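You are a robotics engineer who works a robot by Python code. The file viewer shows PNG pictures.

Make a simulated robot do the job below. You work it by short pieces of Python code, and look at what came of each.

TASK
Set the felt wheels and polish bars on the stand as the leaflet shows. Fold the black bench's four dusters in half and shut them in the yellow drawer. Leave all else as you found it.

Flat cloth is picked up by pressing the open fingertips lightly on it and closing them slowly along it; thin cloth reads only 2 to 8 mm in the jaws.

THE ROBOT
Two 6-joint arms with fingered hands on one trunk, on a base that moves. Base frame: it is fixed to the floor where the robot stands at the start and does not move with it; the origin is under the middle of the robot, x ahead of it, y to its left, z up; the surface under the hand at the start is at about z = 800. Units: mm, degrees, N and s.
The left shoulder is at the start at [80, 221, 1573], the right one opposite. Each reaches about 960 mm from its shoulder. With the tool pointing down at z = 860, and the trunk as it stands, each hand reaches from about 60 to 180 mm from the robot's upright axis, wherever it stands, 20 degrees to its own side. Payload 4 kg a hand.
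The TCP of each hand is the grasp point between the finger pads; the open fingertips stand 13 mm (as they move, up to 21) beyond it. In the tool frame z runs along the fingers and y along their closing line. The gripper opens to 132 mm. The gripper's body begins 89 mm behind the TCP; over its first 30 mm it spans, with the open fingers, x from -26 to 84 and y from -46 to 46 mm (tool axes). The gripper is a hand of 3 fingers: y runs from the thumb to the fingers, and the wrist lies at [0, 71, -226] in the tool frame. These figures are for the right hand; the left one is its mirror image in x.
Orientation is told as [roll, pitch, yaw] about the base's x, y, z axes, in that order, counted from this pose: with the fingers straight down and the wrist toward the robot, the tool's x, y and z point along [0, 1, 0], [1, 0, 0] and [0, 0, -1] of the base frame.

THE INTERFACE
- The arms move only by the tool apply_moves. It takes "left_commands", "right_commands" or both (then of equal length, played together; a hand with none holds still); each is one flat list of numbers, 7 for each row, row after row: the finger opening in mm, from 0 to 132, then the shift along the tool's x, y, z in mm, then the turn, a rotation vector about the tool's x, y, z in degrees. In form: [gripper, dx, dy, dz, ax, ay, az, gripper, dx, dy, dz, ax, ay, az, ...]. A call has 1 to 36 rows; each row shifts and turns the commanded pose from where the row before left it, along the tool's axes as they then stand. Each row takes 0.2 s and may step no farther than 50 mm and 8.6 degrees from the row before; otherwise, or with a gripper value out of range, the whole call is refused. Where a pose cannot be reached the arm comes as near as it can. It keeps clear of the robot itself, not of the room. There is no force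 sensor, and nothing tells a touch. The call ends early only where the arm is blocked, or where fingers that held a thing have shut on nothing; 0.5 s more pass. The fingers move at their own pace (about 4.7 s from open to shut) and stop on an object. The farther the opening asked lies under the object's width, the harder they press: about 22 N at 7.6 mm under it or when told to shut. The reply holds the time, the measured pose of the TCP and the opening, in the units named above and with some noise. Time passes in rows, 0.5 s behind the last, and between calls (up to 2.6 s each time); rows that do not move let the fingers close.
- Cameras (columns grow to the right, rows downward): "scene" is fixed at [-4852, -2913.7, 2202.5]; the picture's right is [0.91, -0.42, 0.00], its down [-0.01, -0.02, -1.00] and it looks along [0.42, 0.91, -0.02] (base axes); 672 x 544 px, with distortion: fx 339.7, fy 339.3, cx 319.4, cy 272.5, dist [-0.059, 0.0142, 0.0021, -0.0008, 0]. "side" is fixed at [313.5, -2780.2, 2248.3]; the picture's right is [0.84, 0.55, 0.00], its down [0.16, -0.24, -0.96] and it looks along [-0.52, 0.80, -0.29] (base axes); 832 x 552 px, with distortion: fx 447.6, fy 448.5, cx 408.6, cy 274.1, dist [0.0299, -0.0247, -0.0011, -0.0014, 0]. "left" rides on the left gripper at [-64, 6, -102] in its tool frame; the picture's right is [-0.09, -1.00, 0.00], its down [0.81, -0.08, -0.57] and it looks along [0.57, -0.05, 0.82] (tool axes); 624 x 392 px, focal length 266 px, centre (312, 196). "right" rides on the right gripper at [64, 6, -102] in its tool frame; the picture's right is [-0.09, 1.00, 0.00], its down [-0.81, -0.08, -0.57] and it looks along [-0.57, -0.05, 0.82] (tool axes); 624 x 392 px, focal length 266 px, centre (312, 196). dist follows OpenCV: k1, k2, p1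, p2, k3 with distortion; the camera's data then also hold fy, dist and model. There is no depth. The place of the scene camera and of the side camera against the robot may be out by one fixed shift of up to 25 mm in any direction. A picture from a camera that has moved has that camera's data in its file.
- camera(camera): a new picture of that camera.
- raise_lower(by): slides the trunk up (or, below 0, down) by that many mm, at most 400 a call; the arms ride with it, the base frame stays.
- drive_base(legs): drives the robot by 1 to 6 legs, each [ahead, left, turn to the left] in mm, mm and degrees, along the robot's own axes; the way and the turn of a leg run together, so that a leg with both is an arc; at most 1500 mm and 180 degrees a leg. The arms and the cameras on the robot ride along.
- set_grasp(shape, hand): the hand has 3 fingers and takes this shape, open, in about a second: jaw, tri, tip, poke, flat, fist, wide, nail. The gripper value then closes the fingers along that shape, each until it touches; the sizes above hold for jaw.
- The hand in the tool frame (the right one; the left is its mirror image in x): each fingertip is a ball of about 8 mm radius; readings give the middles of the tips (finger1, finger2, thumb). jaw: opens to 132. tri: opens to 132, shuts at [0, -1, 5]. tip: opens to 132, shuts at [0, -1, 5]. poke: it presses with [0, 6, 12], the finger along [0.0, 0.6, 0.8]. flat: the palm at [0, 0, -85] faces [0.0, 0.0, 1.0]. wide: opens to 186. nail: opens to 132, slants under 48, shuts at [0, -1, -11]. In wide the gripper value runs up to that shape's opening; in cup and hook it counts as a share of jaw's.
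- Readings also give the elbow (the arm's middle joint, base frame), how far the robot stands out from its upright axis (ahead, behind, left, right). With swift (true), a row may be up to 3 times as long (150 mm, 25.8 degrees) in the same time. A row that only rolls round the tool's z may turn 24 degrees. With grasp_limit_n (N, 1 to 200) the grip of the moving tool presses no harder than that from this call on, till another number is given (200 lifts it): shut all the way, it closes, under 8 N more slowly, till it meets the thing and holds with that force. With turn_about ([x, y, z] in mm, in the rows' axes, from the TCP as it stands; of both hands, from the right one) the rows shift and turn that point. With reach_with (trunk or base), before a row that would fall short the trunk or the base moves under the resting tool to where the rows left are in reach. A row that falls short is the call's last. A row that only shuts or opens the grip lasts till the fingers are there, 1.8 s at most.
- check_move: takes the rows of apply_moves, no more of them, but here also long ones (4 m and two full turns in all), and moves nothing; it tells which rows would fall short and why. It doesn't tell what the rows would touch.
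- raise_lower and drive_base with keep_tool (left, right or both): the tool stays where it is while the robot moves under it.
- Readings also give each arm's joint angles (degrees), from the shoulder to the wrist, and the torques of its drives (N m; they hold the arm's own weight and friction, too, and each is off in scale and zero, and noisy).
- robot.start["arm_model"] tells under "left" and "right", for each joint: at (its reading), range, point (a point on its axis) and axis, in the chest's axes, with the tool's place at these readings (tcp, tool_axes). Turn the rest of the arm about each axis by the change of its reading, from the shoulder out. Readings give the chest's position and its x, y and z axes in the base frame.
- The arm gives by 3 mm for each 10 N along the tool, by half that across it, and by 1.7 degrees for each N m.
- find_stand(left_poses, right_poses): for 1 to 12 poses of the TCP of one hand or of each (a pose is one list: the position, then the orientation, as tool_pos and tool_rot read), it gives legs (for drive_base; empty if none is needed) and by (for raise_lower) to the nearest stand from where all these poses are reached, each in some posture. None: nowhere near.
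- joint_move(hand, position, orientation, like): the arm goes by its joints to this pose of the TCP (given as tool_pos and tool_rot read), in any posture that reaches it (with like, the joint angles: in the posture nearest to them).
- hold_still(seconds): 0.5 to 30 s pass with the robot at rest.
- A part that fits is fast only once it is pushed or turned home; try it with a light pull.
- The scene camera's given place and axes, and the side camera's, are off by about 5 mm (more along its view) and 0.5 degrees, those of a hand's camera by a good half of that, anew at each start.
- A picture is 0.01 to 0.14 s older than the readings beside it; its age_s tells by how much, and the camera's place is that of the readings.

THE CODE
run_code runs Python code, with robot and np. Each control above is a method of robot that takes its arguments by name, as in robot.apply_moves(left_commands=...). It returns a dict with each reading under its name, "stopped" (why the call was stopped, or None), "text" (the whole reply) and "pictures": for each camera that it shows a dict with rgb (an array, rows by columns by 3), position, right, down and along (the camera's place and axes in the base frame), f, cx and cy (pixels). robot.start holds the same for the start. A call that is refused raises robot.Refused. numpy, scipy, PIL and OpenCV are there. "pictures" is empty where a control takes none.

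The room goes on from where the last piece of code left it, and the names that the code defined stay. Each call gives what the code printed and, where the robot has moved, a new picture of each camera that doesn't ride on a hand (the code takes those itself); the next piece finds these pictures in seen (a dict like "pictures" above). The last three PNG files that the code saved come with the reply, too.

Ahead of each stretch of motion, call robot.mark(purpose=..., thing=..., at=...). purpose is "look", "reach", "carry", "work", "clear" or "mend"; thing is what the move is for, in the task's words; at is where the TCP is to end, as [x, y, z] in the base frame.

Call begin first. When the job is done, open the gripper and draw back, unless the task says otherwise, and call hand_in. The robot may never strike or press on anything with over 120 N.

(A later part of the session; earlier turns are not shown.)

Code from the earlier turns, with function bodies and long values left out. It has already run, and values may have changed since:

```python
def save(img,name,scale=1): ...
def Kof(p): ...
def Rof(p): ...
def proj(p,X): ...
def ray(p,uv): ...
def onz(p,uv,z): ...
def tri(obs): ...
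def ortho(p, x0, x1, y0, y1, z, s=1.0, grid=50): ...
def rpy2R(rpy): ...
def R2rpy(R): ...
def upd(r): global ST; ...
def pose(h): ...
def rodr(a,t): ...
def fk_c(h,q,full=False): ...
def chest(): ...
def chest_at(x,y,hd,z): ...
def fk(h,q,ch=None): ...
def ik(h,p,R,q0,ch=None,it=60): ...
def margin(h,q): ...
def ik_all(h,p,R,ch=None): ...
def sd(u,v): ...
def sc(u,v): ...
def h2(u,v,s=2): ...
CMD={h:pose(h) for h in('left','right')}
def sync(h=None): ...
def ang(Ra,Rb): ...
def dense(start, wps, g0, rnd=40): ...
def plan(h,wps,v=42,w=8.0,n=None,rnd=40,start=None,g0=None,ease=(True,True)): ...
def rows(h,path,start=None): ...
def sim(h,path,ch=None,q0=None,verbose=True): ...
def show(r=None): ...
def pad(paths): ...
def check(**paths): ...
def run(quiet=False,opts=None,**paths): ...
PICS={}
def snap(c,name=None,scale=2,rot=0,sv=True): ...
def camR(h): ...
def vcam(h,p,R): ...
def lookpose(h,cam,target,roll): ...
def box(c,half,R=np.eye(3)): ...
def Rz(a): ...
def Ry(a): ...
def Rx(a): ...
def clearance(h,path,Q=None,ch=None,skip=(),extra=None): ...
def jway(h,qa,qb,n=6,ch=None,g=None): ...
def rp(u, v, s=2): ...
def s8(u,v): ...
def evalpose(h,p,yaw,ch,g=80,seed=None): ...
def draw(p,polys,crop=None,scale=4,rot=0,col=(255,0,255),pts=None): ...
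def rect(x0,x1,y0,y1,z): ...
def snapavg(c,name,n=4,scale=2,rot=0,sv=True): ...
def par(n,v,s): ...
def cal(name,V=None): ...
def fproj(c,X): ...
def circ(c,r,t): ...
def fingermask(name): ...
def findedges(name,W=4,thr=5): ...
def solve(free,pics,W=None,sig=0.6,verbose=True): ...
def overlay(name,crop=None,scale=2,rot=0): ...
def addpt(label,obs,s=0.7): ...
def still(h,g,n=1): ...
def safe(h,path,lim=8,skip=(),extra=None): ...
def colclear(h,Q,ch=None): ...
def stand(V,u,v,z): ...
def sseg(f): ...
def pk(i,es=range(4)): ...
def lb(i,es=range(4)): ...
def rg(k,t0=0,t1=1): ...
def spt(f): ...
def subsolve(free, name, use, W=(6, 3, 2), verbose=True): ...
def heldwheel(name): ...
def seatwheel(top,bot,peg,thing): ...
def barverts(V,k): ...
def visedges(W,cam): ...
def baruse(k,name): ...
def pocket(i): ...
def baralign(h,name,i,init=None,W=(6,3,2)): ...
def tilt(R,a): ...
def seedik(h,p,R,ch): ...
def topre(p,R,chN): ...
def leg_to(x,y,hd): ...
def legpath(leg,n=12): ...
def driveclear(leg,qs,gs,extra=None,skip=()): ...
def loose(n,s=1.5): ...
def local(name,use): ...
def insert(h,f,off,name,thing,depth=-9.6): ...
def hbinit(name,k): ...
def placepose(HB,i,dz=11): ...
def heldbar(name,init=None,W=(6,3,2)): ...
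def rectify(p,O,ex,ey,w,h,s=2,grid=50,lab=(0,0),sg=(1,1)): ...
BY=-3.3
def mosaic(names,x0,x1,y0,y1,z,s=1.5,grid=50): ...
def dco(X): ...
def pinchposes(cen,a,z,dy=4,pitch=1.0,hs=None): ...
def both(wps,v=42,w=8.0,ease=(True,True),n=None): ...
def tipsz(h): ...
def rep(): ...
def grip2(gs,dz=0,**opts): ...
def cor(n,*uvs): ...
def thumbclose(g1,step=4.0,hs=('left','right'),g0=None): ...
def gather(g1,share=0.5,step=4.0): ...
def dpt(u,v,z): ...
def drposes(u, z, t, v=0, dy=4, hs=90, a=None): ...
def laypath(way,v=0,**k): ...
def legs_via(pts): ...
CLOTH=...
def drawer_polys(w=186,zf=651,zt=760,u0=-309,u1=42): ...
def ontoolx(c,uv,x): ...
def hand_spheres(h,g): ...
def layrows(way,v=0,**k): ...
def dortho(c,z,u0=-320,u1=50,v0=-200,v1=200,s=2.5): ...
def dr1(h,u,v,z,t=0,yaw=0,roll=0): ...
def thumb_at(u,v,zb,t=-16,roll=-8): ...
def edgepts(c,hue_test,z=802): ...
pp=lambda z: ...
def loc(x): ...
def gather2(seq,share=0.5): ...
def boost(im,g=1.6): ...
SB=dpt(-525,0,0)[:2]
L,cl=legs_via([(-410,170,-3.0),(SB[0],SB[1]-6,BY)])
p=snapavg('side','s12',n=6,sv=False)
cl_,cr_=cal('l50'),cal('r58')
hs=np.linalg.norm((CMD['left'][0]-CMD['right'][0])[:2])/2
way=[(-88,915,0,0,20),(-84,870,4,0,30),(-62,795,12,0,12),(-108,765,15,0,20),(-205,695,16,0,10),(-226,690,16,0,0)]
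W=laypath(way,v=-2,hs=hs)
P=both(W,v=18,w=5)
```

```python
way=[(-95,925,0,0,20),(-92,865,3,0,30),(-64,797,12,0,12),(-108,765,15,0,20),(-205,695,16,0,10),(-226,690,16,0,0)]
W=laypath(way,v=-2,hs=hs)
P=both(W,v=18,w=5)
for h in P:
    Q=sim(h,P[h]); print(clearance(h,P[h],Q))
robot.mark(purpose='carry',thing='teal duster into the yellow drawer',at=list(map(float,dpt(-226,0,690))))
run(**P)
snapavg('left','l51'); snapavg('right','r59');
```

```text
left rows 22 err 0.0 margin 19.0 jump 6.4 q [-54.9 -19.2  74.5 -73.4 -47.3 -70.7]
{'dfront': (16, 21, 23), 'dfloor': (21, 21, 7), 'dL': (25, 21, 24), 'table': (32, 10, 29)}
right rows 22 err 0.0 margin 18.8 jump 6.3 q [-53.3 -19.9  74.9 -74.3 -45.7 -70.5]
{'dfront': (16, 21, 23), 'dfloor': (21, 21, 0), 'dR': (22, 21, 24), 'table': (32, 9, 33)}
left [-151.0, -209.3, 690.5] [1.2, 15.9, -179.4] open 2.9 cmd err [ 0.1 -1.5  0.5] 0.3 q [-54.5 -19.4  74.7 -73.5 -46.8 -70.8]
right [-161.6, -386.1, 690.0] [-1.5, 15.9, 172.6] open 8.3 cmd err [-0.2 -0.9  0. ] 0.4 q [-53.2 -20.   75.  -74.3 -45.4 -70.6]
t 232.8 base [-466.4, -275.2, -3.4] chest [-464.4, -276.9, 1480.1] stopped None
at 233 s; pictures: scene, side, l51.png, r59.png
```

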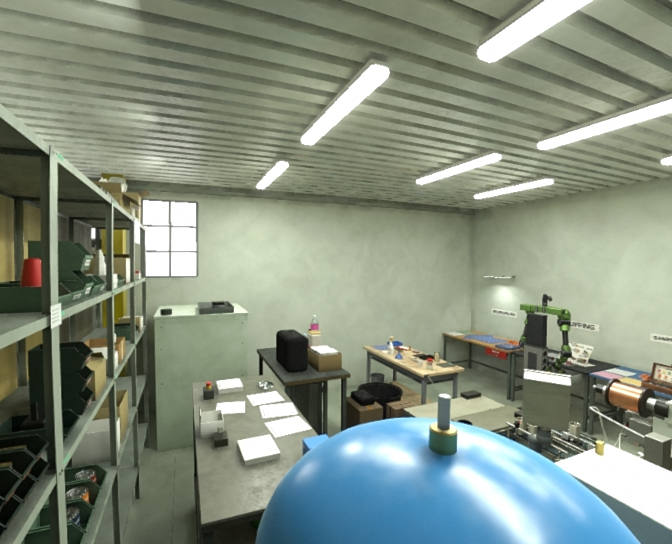

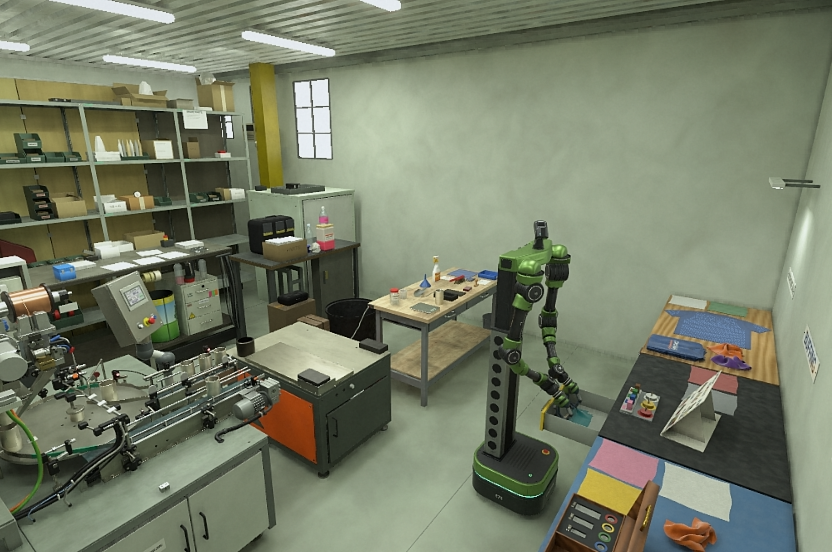

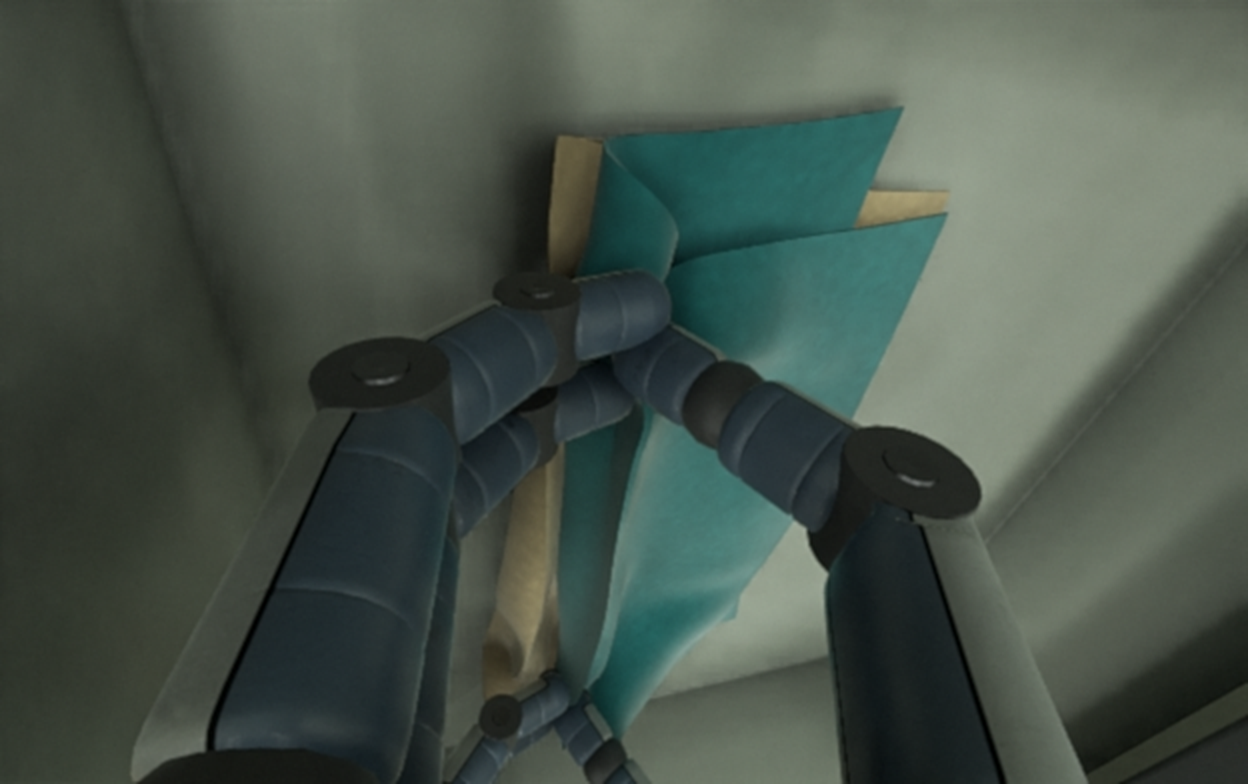

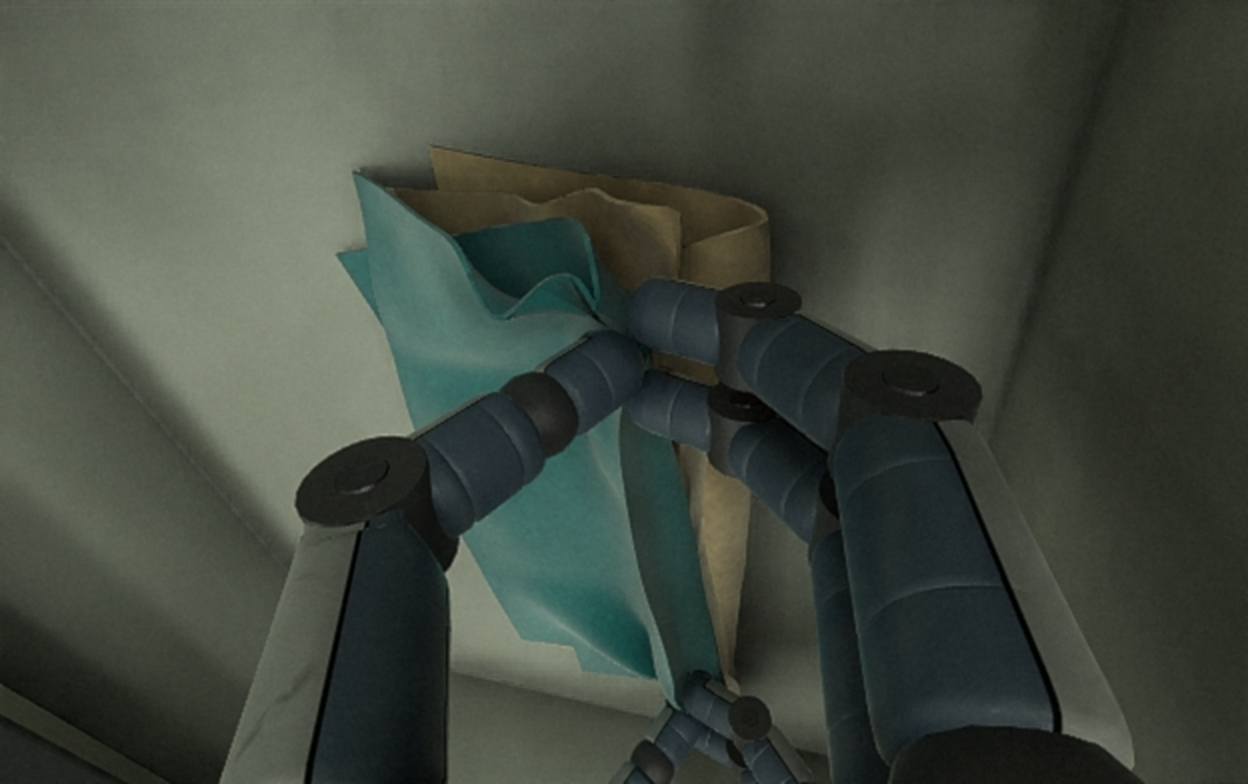

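```python
cl_,cr_=cal('l51'),cal('r59')
for nm,a_,b_ in[('L top',(947,213),(522,638)),('L bottom',(903,107),(581,671)),('R bottom',(737,618),(336,253))]:
    X,e=tri([(cl_,h2(*a_)),(cr_,h2(*b_))]); print(nm,dco(X),e)
for z in(657,662,668): print(z,'R top',dco(onz(cr_,h2(355,172),z)))
print('tan',dco(onz(cr_,h2(431,146),654)),dco(onz(cl_,h2(948,191),655)))
save(np.vstack([dortho(cl_,658,-280,-70,-170,170,3),dortho(cr_,658,-280,-70,-170,170,3)]),'m.png')
```

```text
L top [-122.6  111.3  657.5] [array([0.1, 0. ]), array([ 0., -0.])]
L bottom [-152.6  135.8  657.1] [array([1.2, 0.3]), array([ 0.5, -0.3])]
R bottom [-121.3 -109.5  654.6] [array([-0.3, -0.2]), array([-0.6,  0.2])]
657 R top [-144.5 -132.8  657. ]
662 R top [-149.1 -133.7  662. ]
668 R top [-154.7 -134.8  668. ]
tan [-169.  -136.2  654. ] [-123.6  116.8  655. ]
at 233 s; pictures: m.png
```

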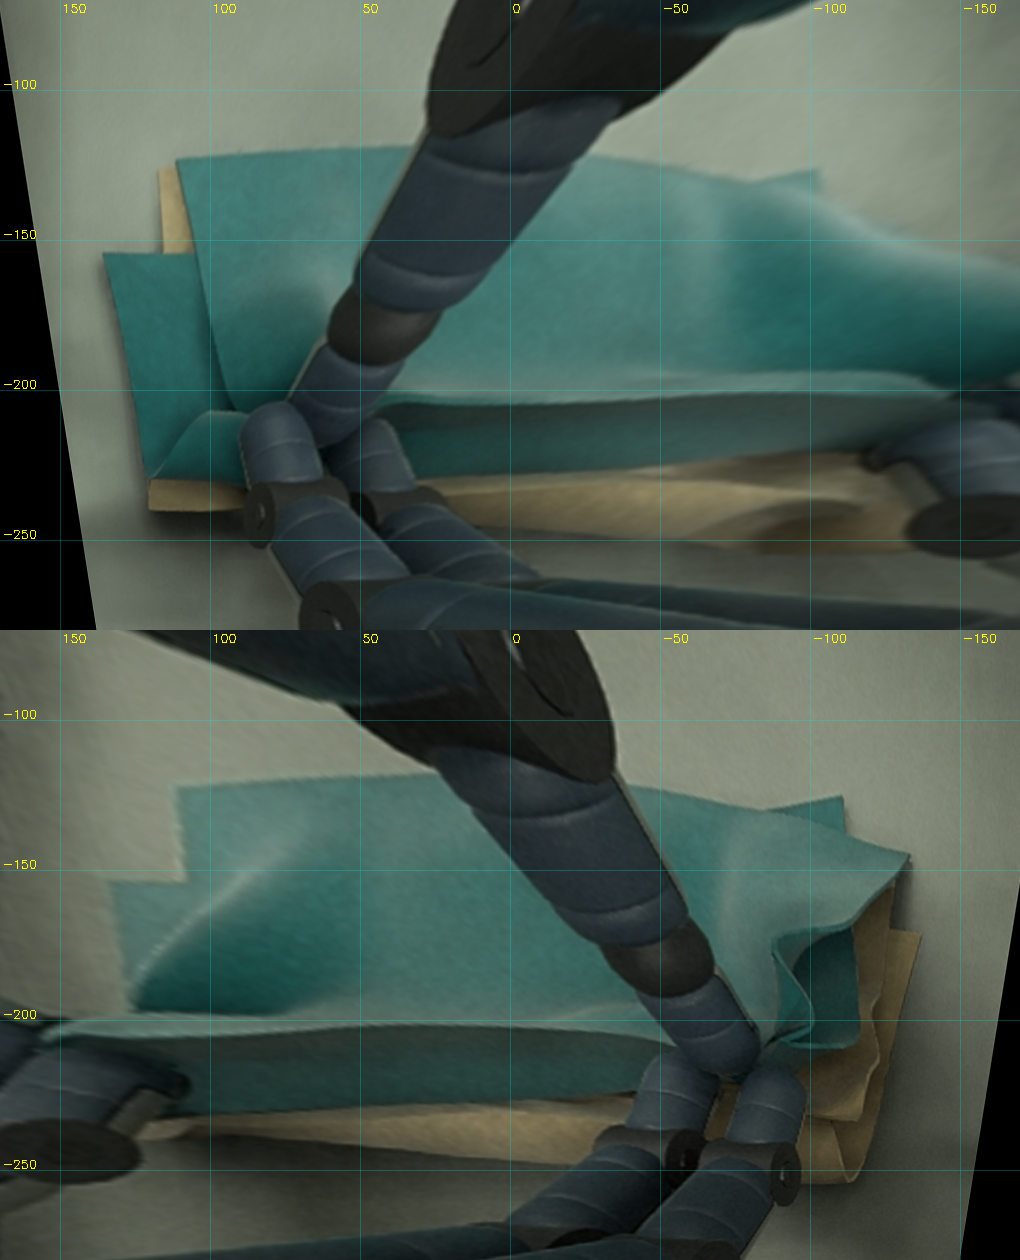

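```python
def lay2(wl,wr,v=-2,hs=88.8):
    return {'left':[(*drposes(u,z,t,v,hs=hs)['left'],g) for (u,z,t,g) in wl],'right':[(*drposes(u,z,t,v,hs=hs)['right'],g) for (u,z,t,g) in wr]}
P=lay2([(-231,689,14,0),(-238,688,11,0),(-244,687,8,0)],[(-227,690,15,0),(-229,689,14,0),(-230,688,13,0)],hs=hs-0.2)
for h in P:
    Q=sim(h,P[h]); print(clearance(h,P[h],Q))
run(**P)
snapavg('left','l52'); snapavg('right','r60');
```

```text
left rows 3 err 0.0 margin 46.2 jump 5.1 q [-51.5 -19.8  77.7 -60.7 -44.3 -83.5]
{'dfront': (10, 2, 13), 'dfloor': (19, 2, 7), 'dL': (25, 0, 24)}
right rows 3 err 0.0 margin 46.3 jump 2.0 q [-51.6 -19.6  75.7 -69.6 -44.1 -75.8]
{'dfront': (16, 2, 6), 'dfloor': (20, 2, 0), 'dR': (22, 2, 24)}
left [-169.3, -208.3, 687.2] [0.4, 8.3, -179.4] open 2.9 cmd err [-0.2 -1.3  0.2] 0.4 q [-52.4 -19.9  77.7 -61.3 -45.  -82.7]
right [-165.6, -385.4, 688.2] [-1.1, 13.0, 172.7] open 8.3 cmd err [-0.3 -0.7  0.2] 0.2 q [-51.8 -19.9  76.  -69.8 -44.  -75.5]
t 233.9 base [-466.4, -275.2, -3.4] chest [-464.3, -276.9, 1480.1] stopped None
at 234 s; pictures: scene, side, l52.png, r60.png
```

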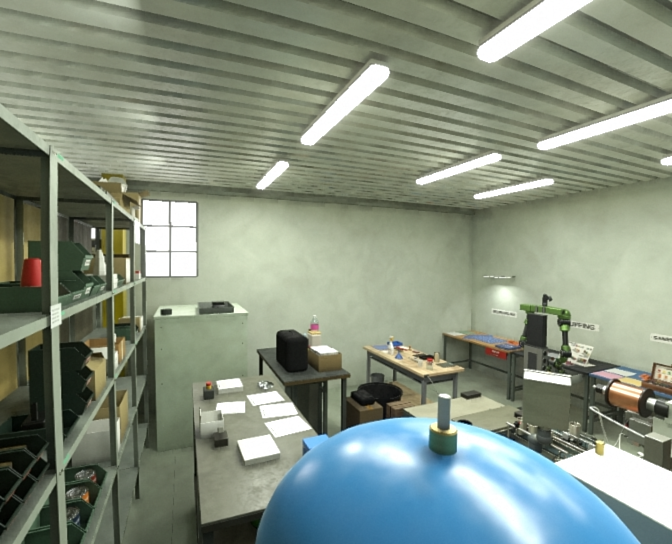

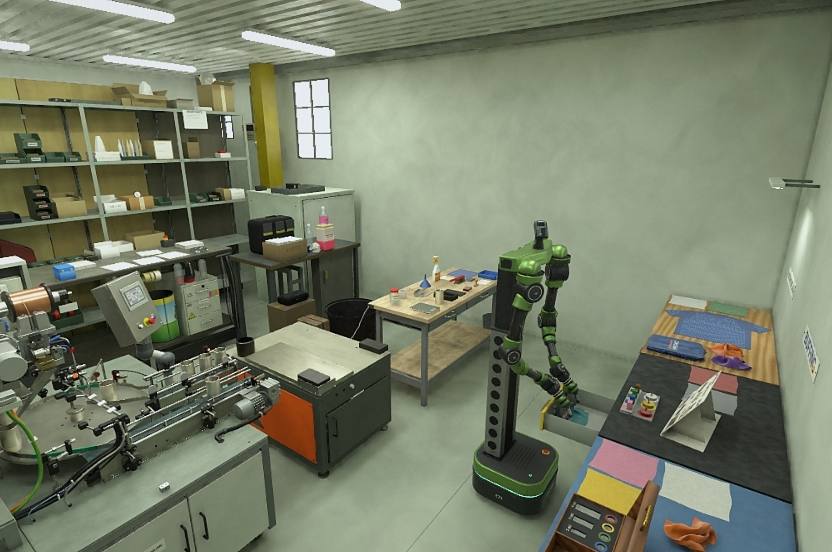

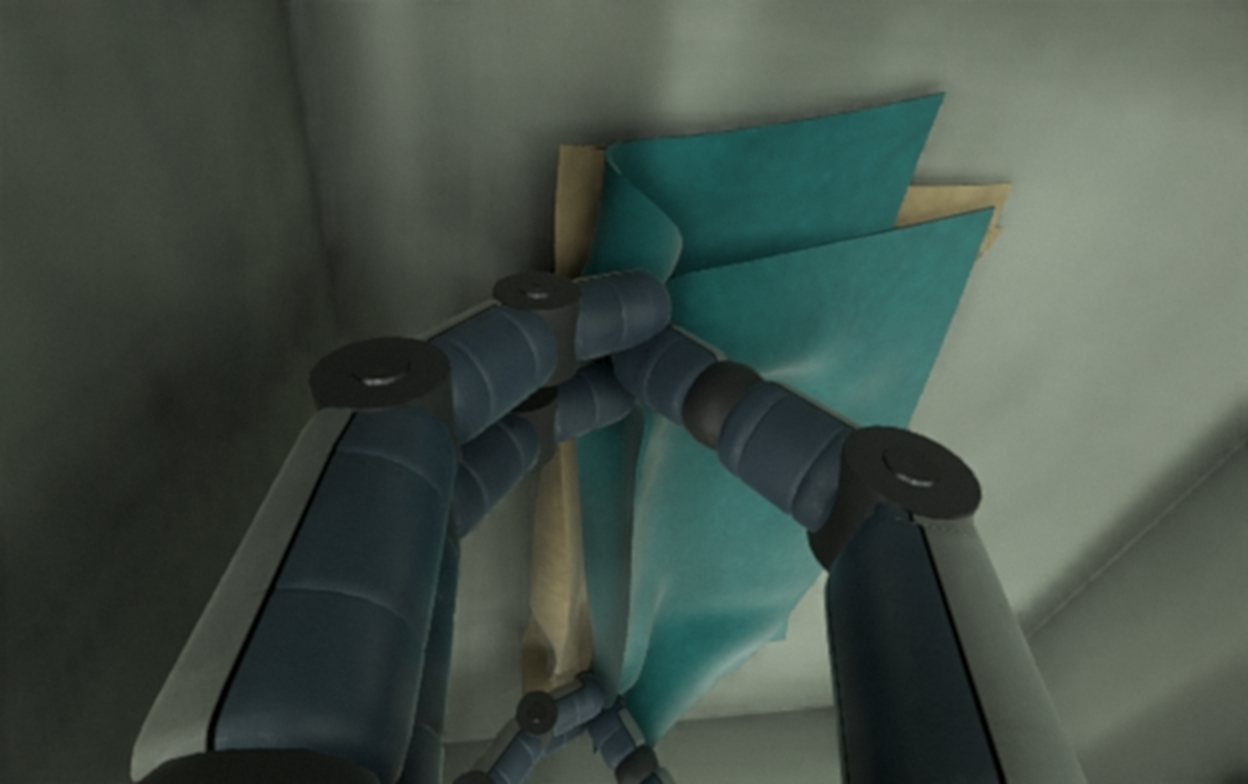

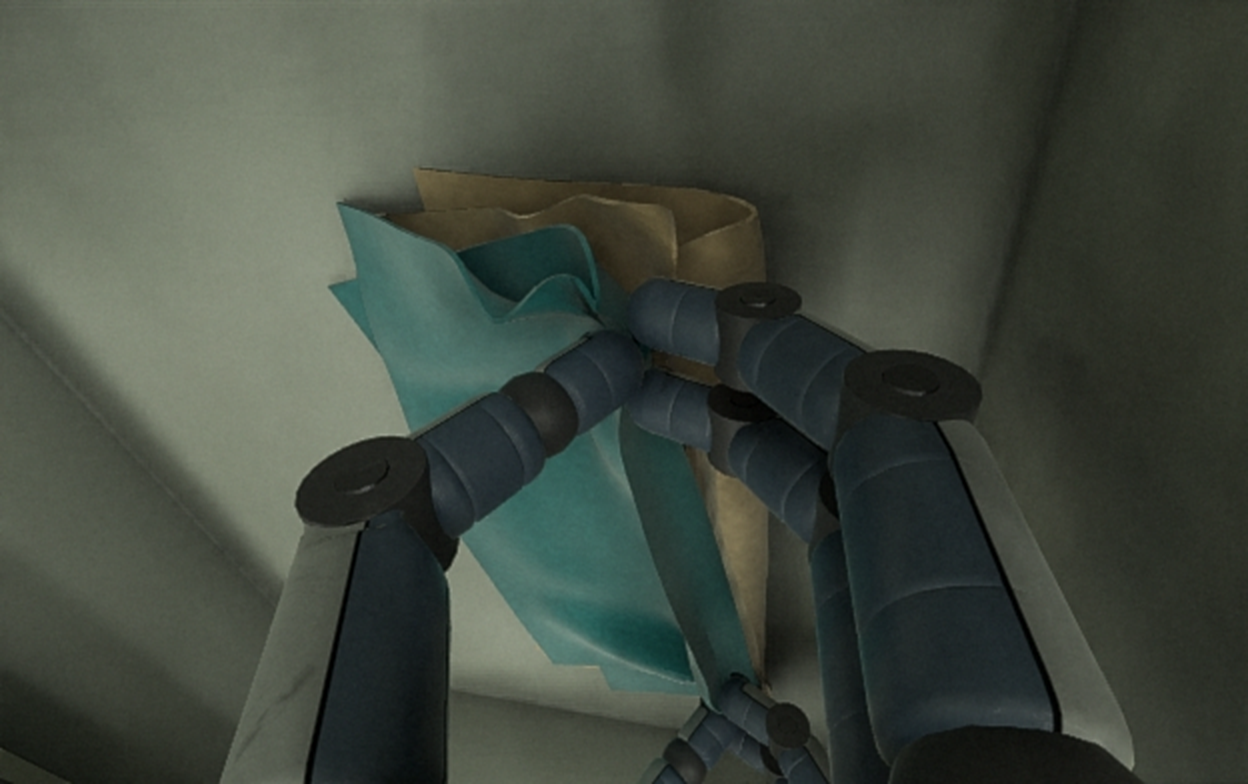

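```python
cl_,cr_=cal('l52'),cal('r60')
for nm,a_,b_ in[('L top',(994,207),(553,664)),('L bottom',(945,92),(610,690)),('R bottom',(786,640),(329,286))]:
    X,e=tri([(cl_,h2(*a_)),(cr_,h2(*b_))]); print(nm,dco(X),e)
for z in(657,662,668): print(z,'R top',dco(onz(cr_,h2(337,202),z)))
print('tan',dco(onz(cr_,h2(415,168),654)),dco(onz(cl_,h2(1011,184),655)))
save(np.vstack([dortho(cl_,658,-280,-70,-170,170,3),dortho(cr_,658,-280,-70,-170,170,3)]),'m.png')
```

```text
L top [-148.1  118.3  658.1] [array([1.1, 0.3]), array([ 0.4, -0.3])]
L bottom [-175.7  140.9  656.8] [array([1.4, 0.2]), array([ 0.5, -0.3])]
R bottom [-126.  -101.3  654.8] [array([0., 0.]), array([ 0.1, -0. ])]
657 R top [-145.1 -126.5  657. ]
662 R top [-149.6 -127.6  662. ]
668 R top [-155.1 -129.   668. ]
tan [-170.8 -131.9  654. ] [-144.6  123.9  655. ]
at 234 s; pictures: m.png
```

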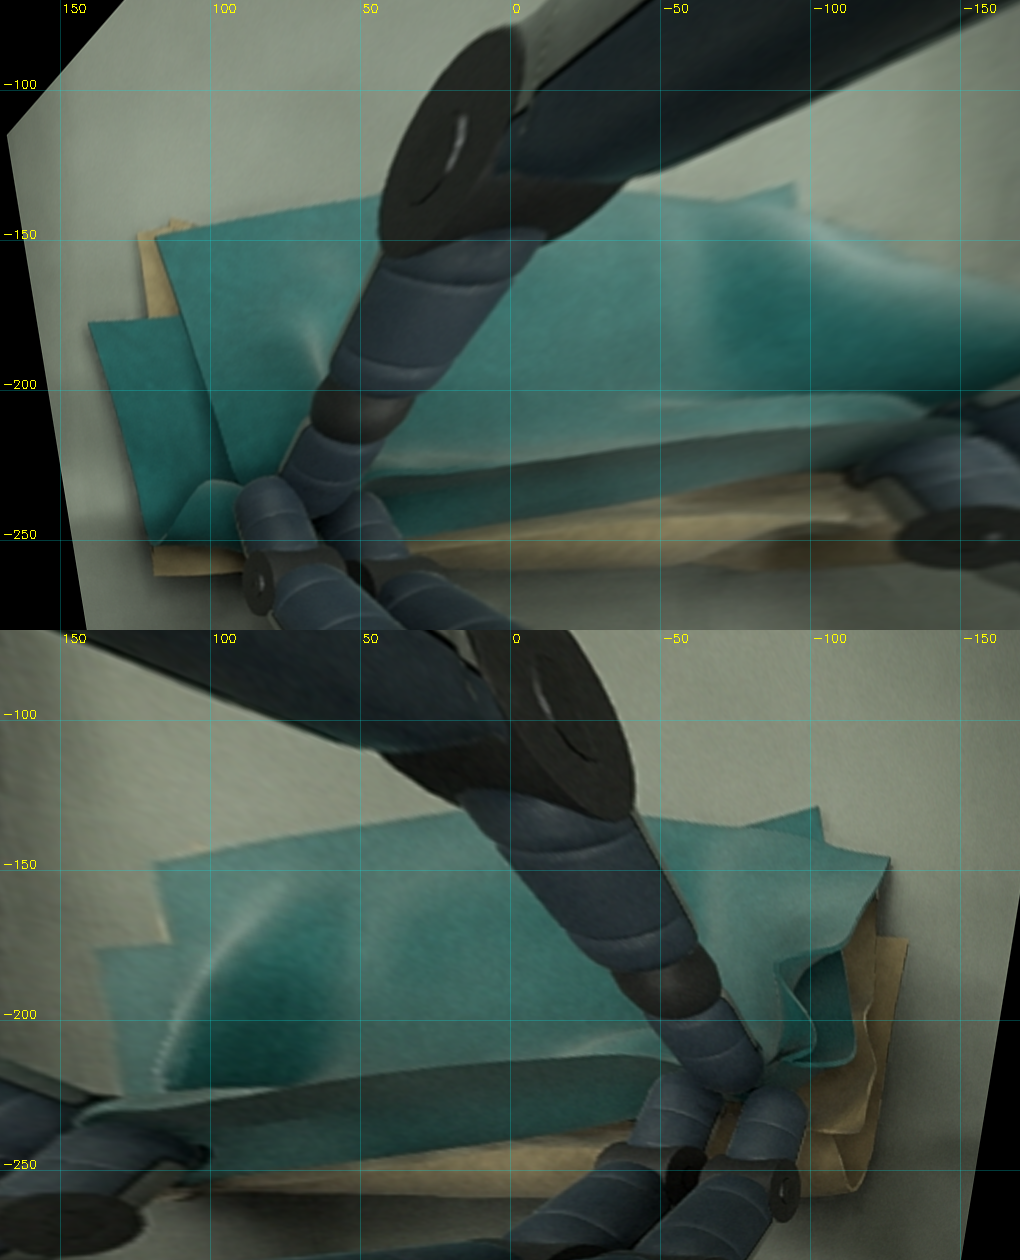

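```python
way=[(-240,735,6,0,20),(-262,824,-5,0,0)]
W=laypath(way,v=-2,hs=hs-0.2)
P=both(W,v=18,w=5)
for h in P:
    Q=sim(h,P[h]); print(clearance(h,P[h],Q))
print([round(np.linalg.norm(a_[0]-b_[0]),1) for a_,b_ in zip(P['left'],P['right'])])
robot.mark(purpose='mend',thing='teal duster (lay it again, more evenly)',at=list(map(float,dpt(-262,0,824))))
run(**P)
snapavg('left','l53'); snapavg('right','r61'); p=snapavg('side','s13',n=6,sv=False); save(p['rgb'][360:470,520:640],'s13.png',8)
```

```text
left rows 9 err 0.0 margin 36.1 jump 5.6 q [ -44.1  -26.9  110.9  -29.1  -62.5 -123.2]
{'dfront': (12, 0, 12), 'dfloor': (28, 0, 7), 'dL': (32, 0, 24)}
right rows 9 err 0.0 margin 35.9 jump 8.6 q [ -43.2  -27.4  111.1  -28.7  -61.7 -124.2]
{'dfront': (18, 0, 6), 'dR': (28, 0, 24), 'dfloor': (28, 0, 0)}
[np.float64(177.6), np.float64(177.4), np.float64(177.3), np.float64(177.2), np.float64(177.2), np.float64(177.2), np.float64(177.2), np.float64(177.2), np.float64(177.2)]
left [-186.7, -207.1, 823.6] [-0.4, -5.0, -179.3] open 2.9 cmd err [ 0.4 -1.2 -0.4] 0.1 q [ -44.4  -26.9  110.8  -29.2  -62.6 -122.9]
right [-198.0, -383.8, 824.1] [0.3, -4.9, 172.6] open 7.8 cmd err [-0.7 -0.9  0.1] 0.1 q [ -43.6  -27.7  111.3  -29.1  -61.8 -123.5]
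t 237.0 base [-466.4, -275.2, -3.4] chest [-464.5, -276.9, 1480.1] stopped None
at 238 s; pictures: scene, side, l53.png, r61.png, s13.png
```

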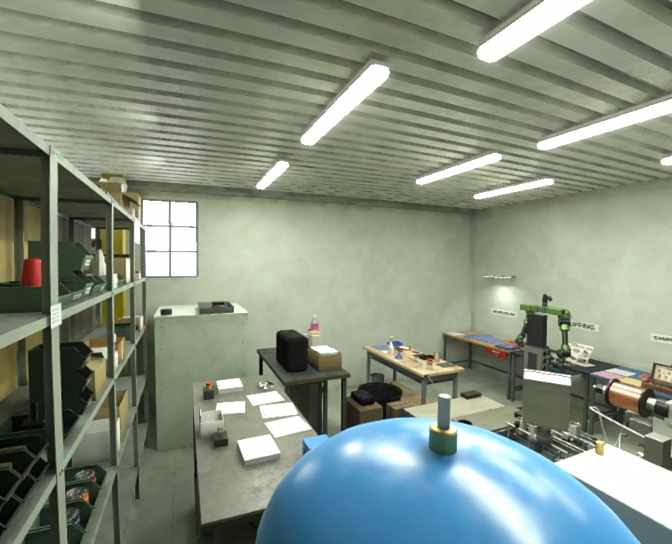

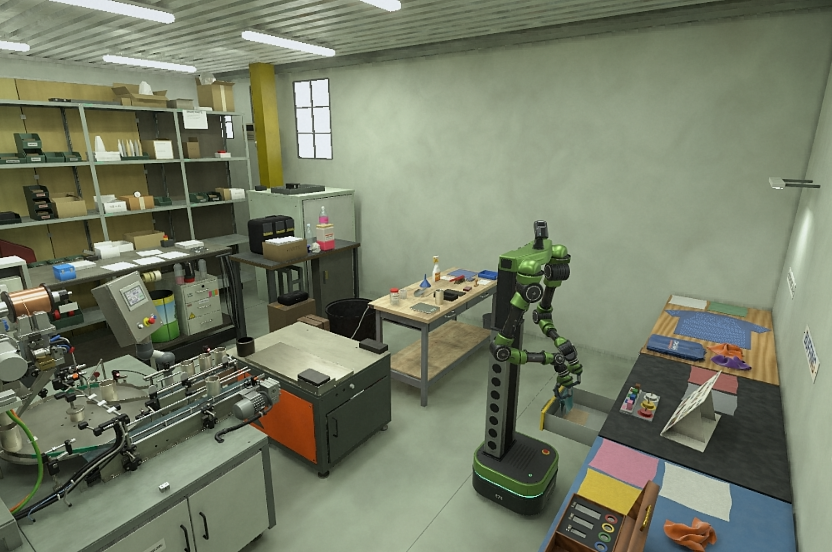

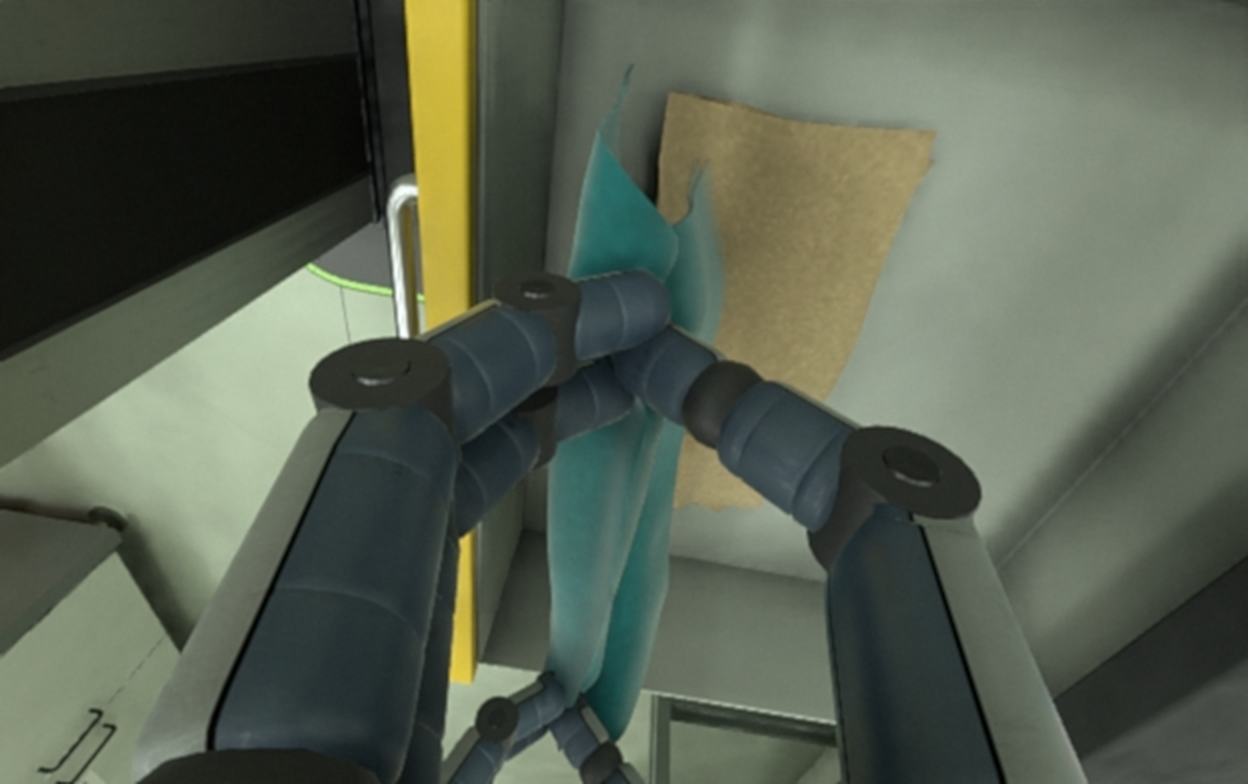

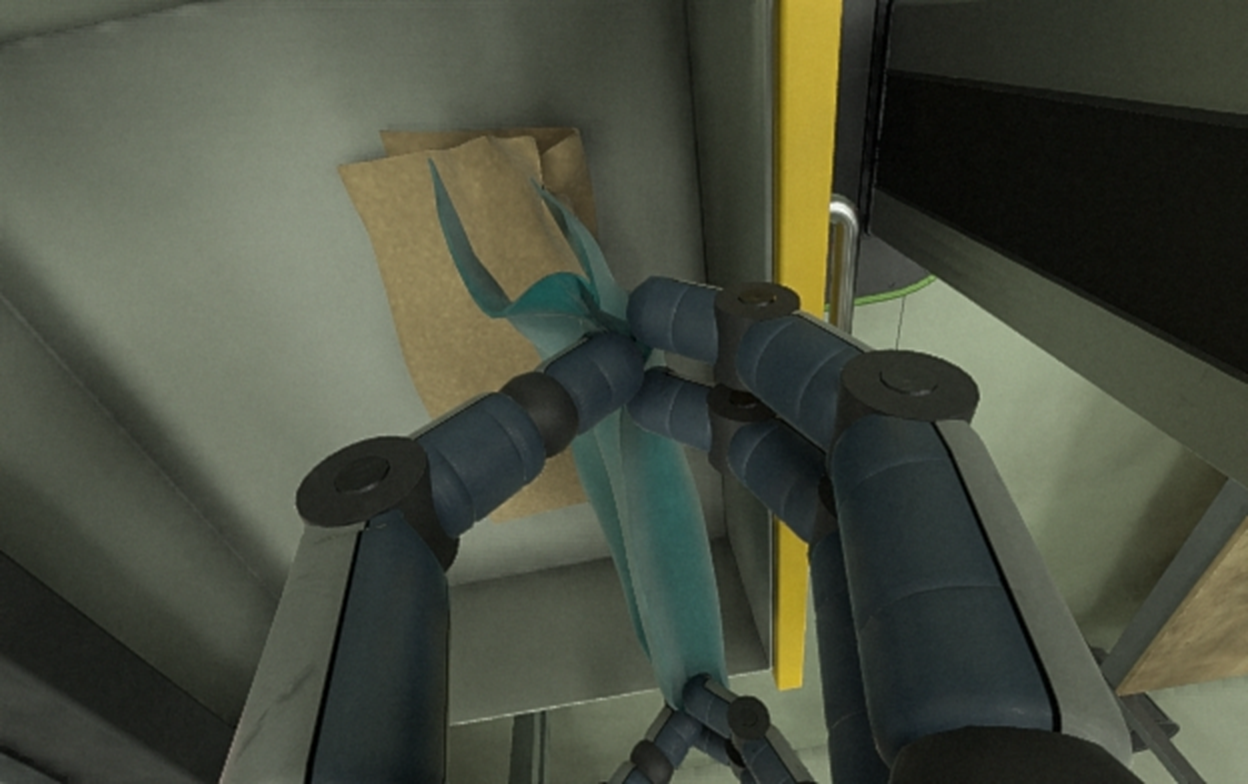

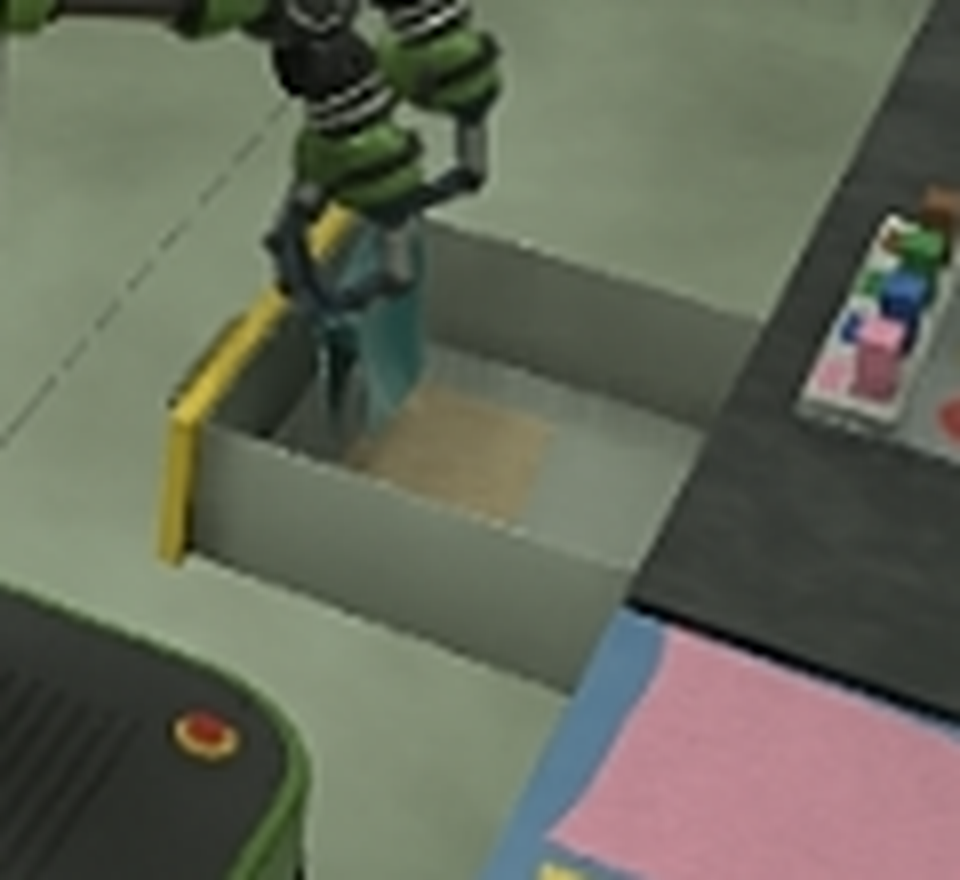

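```python
way=[(-258,788,-9,0,10),(-196,768,-13,0,0)]
P=both(laypath(way,v=-2,hs=hs-0.2),v=14,w=5)
for h in P:
    Q=sim(h,P[h]); print(clearance(h,P[h],Q))
run(**P)
snapavg('left','l54'); snapavg('right','r62'); p=snapavg('side','s14',n=6,sv=False); save(p['rgb'][360:470,520:640],'s14.png',8)
```

```text
left rows 9 err 0.0 margin 32.5 jump 2.8 q [ -29.9  -13.2   92.2  -18.3  -57.8 -139.5]
{'dfront': (43, 2, 7)}
right rows 9 err 0.0 margin 31.6 jump 2.8 q [ -29.1  -13.5   92.4  -17.9  -57.4 -140.4]
{'dfront': (43, 2, 0)}
left [-120.3, -210.9, 767.9] [-1.1, -12.7, -179.1] open 2.9 cmd err [ 0.9 -1.2 -0.1] 0.3 q [ -30.2  -13.4   92.4  -18.8  -57.7 -138.9]
right [-131.5, -387.8, 768.3] [0.9, -12.7, 172.5] open 7.7 cmd err [-0.1 -1.1  0.3] 0.3 q [ -29.3  -13.9   92.8  -18.2  -57.3 -140. ]
t 240.6 base [-466.4, -275.2, -3.4] chest [-463.9, -277.0, 1480.1] stopped None
at 241 s; pictures: scene, side, l54.png, r62.png, s14.png
```

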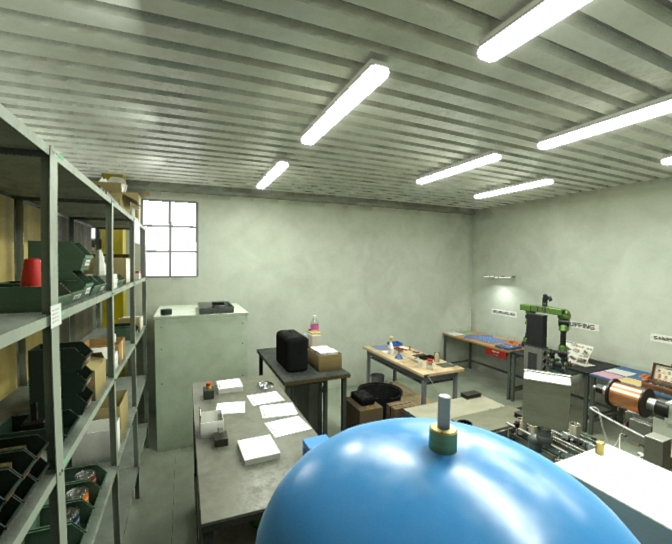

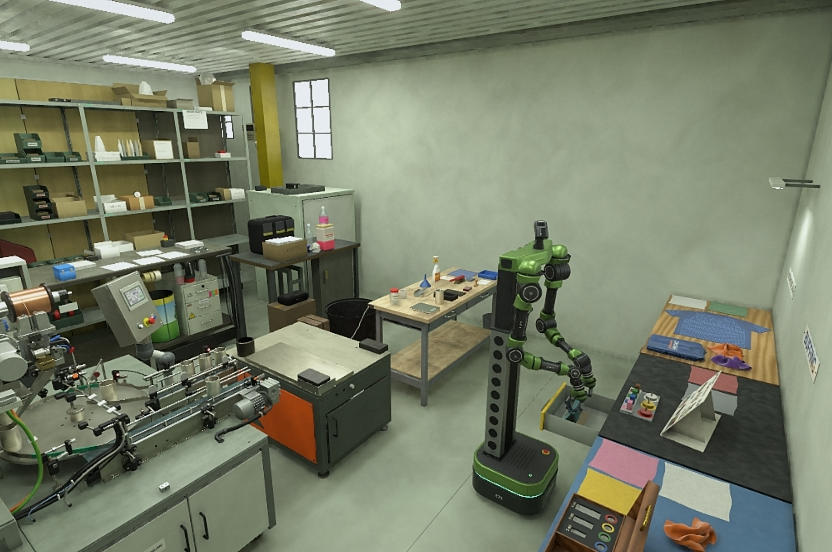

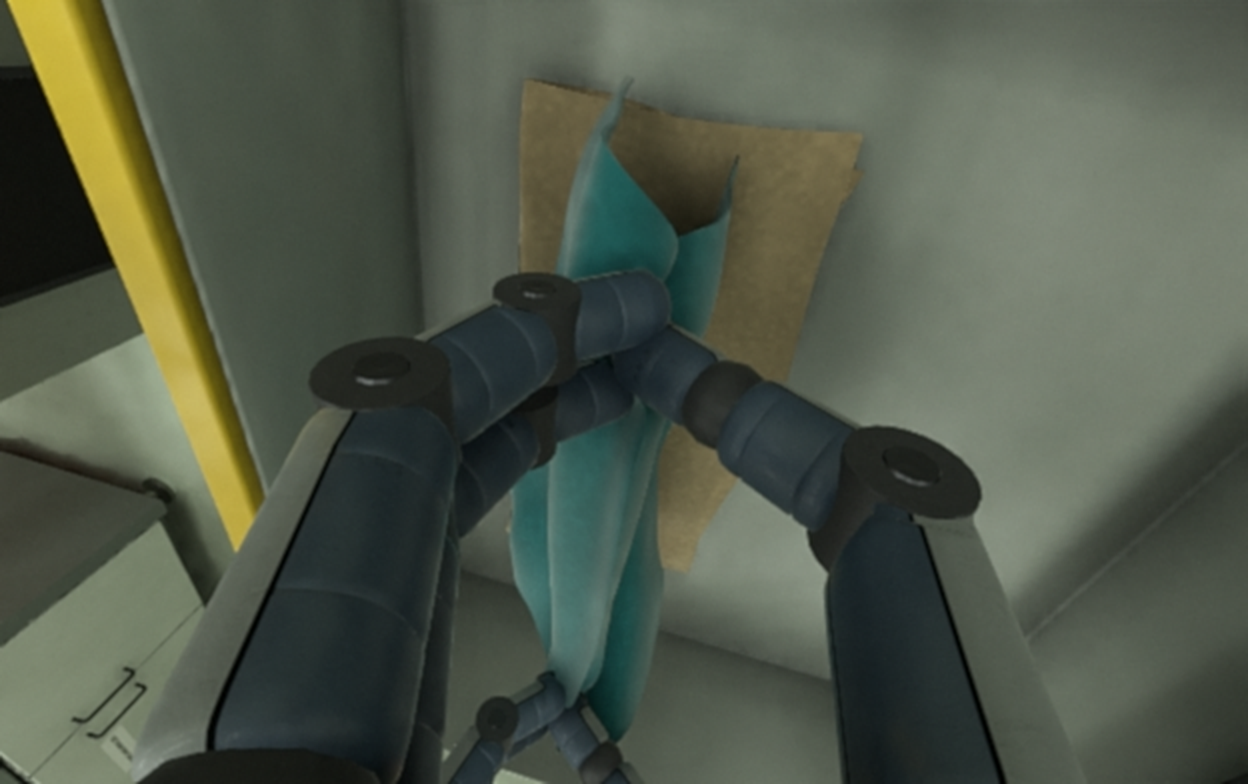

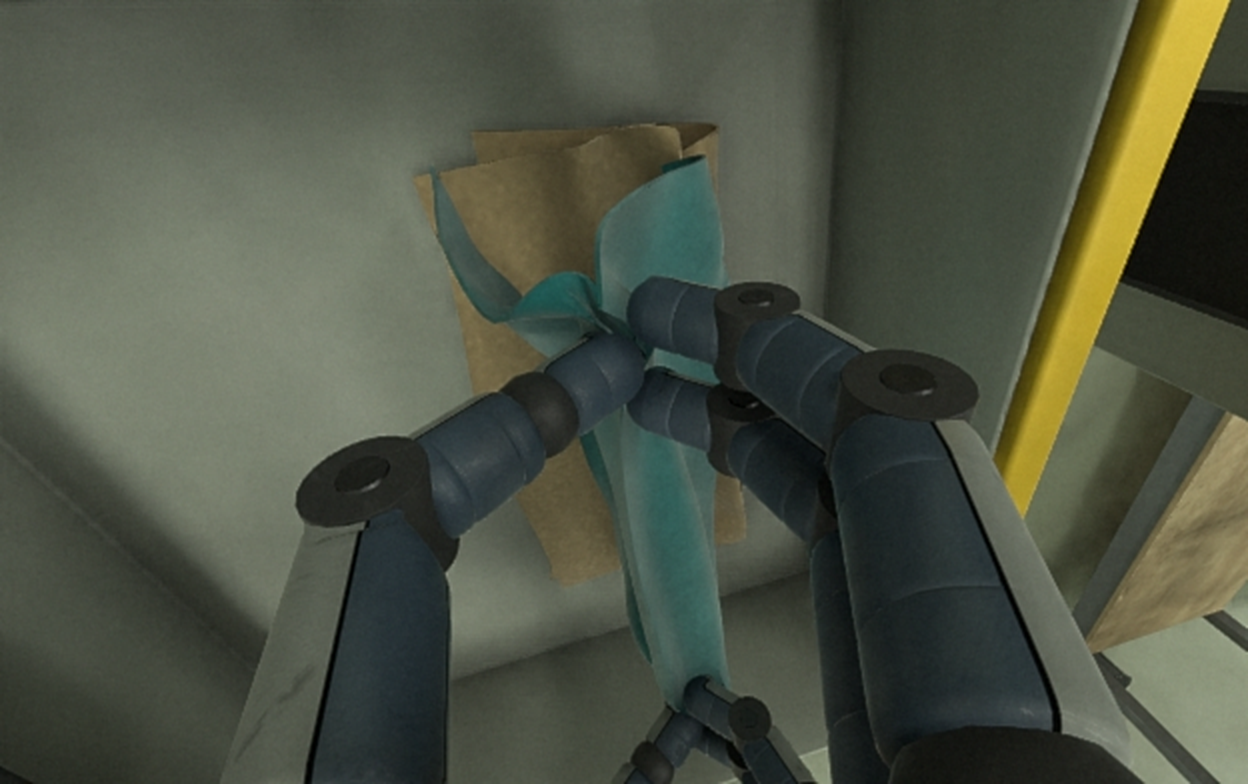

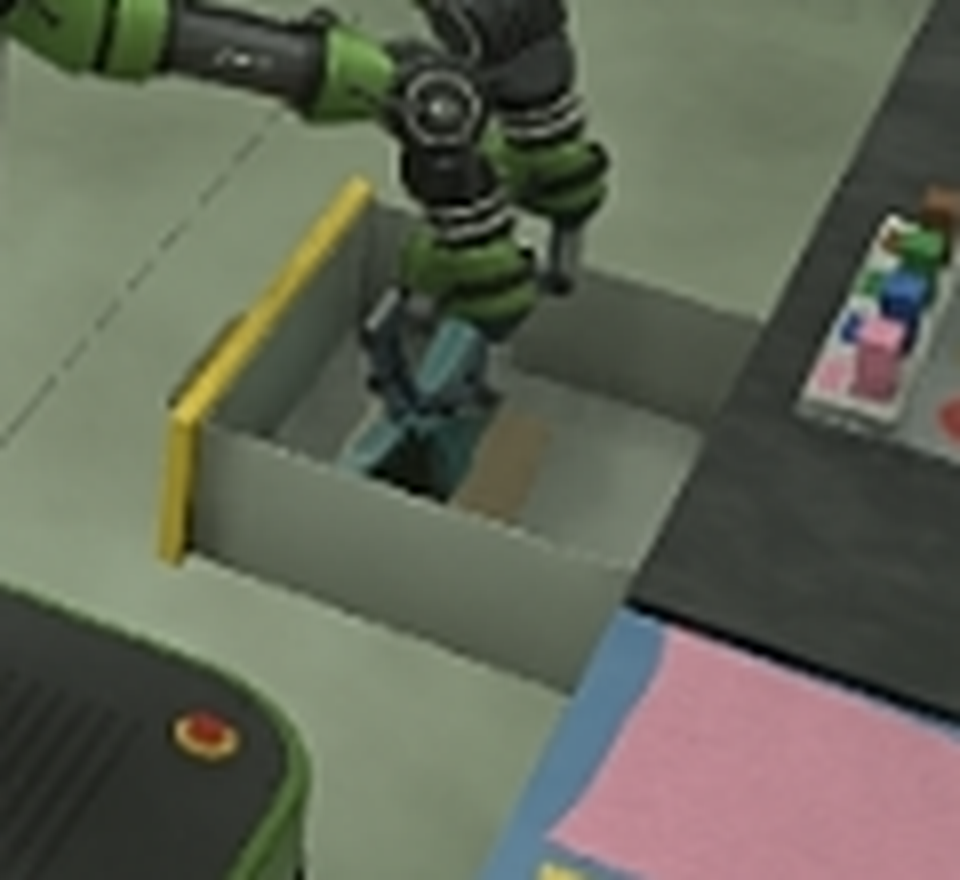

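```python
def lay3(way,v=-2,hs=88.6,**k):
    # way: (u_left,u_right,z,t,g,round)
    o={'left':[],'right':[]}
    for ul,ur,z,t,g,rd in way:
        al=np.degrees(np.arcsin((ur-ul)/(2*hs)))
        pr=drposes((ul+ur)/2,z,t,v,hs=hs,a=BY+al,**k)
        for h in o: o[h].append((*pr[h],g,rd))
    return o
W=lay3([(-185,-190,803,-7,0,15),(-82,-104,803,8,0,15),(-80,-104,772,12,0,6),(-95,-113,755,15,0,10),(-168,-163,684,28,0,0)],hs=hs-0.2)
P=both(W,v=16,w=5)
for h in P:
    Q=sim(h,P[h]); print(clearance(h,P[h],Q))
print([round(np.linalg.norm(a_[0]-b_[0]),1) for a_,b_ in zip(P['left'],P['right'])])
print([(tuple(dco(a_[0])[[0,2]].round().astype(int).tolist()),tuple(dco(b_[0])[[0,2]].round().astype(int).tolist())) for a_,b_ in zip(P['left'],P['right'])])
```

```text
left rows 19 err 0.0 margin 28.7 jump 13.4 q [-50.2 -12.3  60.7 -95.7 -49.5 -51.4]
{'dfloor': (14, 18, 7), 'dL': (19, 18, 24), 'table': (27, 10, 29), 'dfront': (27, 18, 28)}
right rows 19 err 0.0 margin 32.5 jump 8.3 q [ -46.3  -13.2   61.4 -101.6  -44.1  -49.9]
{'dR': (12, 18, 24), 'dfloor': (14, 18, 0), 'dfront': (27, 18, 28), 'table': (49, 10, 29)}
[np.float64(177.2), np.float64(177.3), np.float64(177.3), np.float64(177.2), np.float64(177.1), np.float64(177.1), np.float64(177.1), np.float64(177.1), np.float64(177.2), np.float64(177.2), np.float64(177.1), np.float64(177.1), np.float64(177.0), np.float64(176.9), np.float64(176.9), np.float64(176.9), np.float64(177.0), np.float64(177.1), np.float64(177.2)]
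[((-194, 776), (-195, 775)), ((-189, 791), (-192, 788)), ((-178, 802), (-186, 800)), ((-162, 803), (-173, 803)), ((-146, 803), (-159, 803)), ((-130, 803), (-145, 803)), ((-114, 803), (-131, 803)), ((-99, 803), (-117, 803)), ((-84, 798), (-106, 796)), ((-81, 782), (-104, 783)), ((-84, 768), (-106, 769)), ((-95, 756), (-112, 757)), ((-106, 744), (-120, 746)), ((-117, 733), (-128, 734)), ((-129, 722), (-136, 723)), ((-140, 711), (-144, 712)), ((-152, 700), (-152, 700)), ((-163, 689), (-159, 689)), ((-168, 684), (-163, 684))]
at 241 s; pictures: none, as the robot has not moved
```

```python
W=lay3([(-185,-190,803,-7,0,15),(-82,-104,803,8,0,15),(-80,-104,772,12,0,6),(-95,-113,755,15,0,10),(-168,-163,684,28,0,0)],v=0.5,hs=hs-0.2)
P=both(W,v=16,w=5)
for h in P:
    Q=sim(h,P[h]); print(clearance(h,P[h],Q))
robot.mark(purpose='mend',thing='teal duster (lay it again, more evenly)',at=list(map(float,dpt(-166,0,684))))
run(**P)
snapavg('left','l55'); snapavg('right','r63');
```

```text
left rows 19 err 0.0 margin 28.2 jump 13.5 q [-49.7 -12.6  60.9 -96.1 -49.1 -51.2]
{'dfloor': (14, 18, 7), 'dL': (16, 18, 24), 'table': (27, 10, 29), 'dfront': (27, 18, 28)}
right rows 19 err 0.0 margin 32.6 jump 8.2 q [ -46.8  -13.    61.2 -101.1  -44.5  -50. ]
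{'dR': (14, 18, 24), 'dfloor': (14, 18, 0), 'dfront': (27, 18, 28), 'table': (49, 10, 29)}
left [-91.8, -210.2, 684.9] [1.9, 27.9, -177.4] open 2.5 cmd err [ 1.3 -1.3  0.9] 0.2 q [-49.8 -12.6  61.2 -95.8 -49.1 -51.8]
right [-98.9, -386.9, 684.7] [-2.4, 27.9, 173.8] open 7.5 cmd err [-0.6 -0.8  0.7] 0.3 q [ -46.9  -13.4   61.8 -101.   -44.3  -50.1]
t 245.3 base [-466.4, -275.2, -3.4] chest [-464.2, -277.0, 1480.1] stopped None
at 245 s; pictures: scene, side, l55.png, r63.png
```

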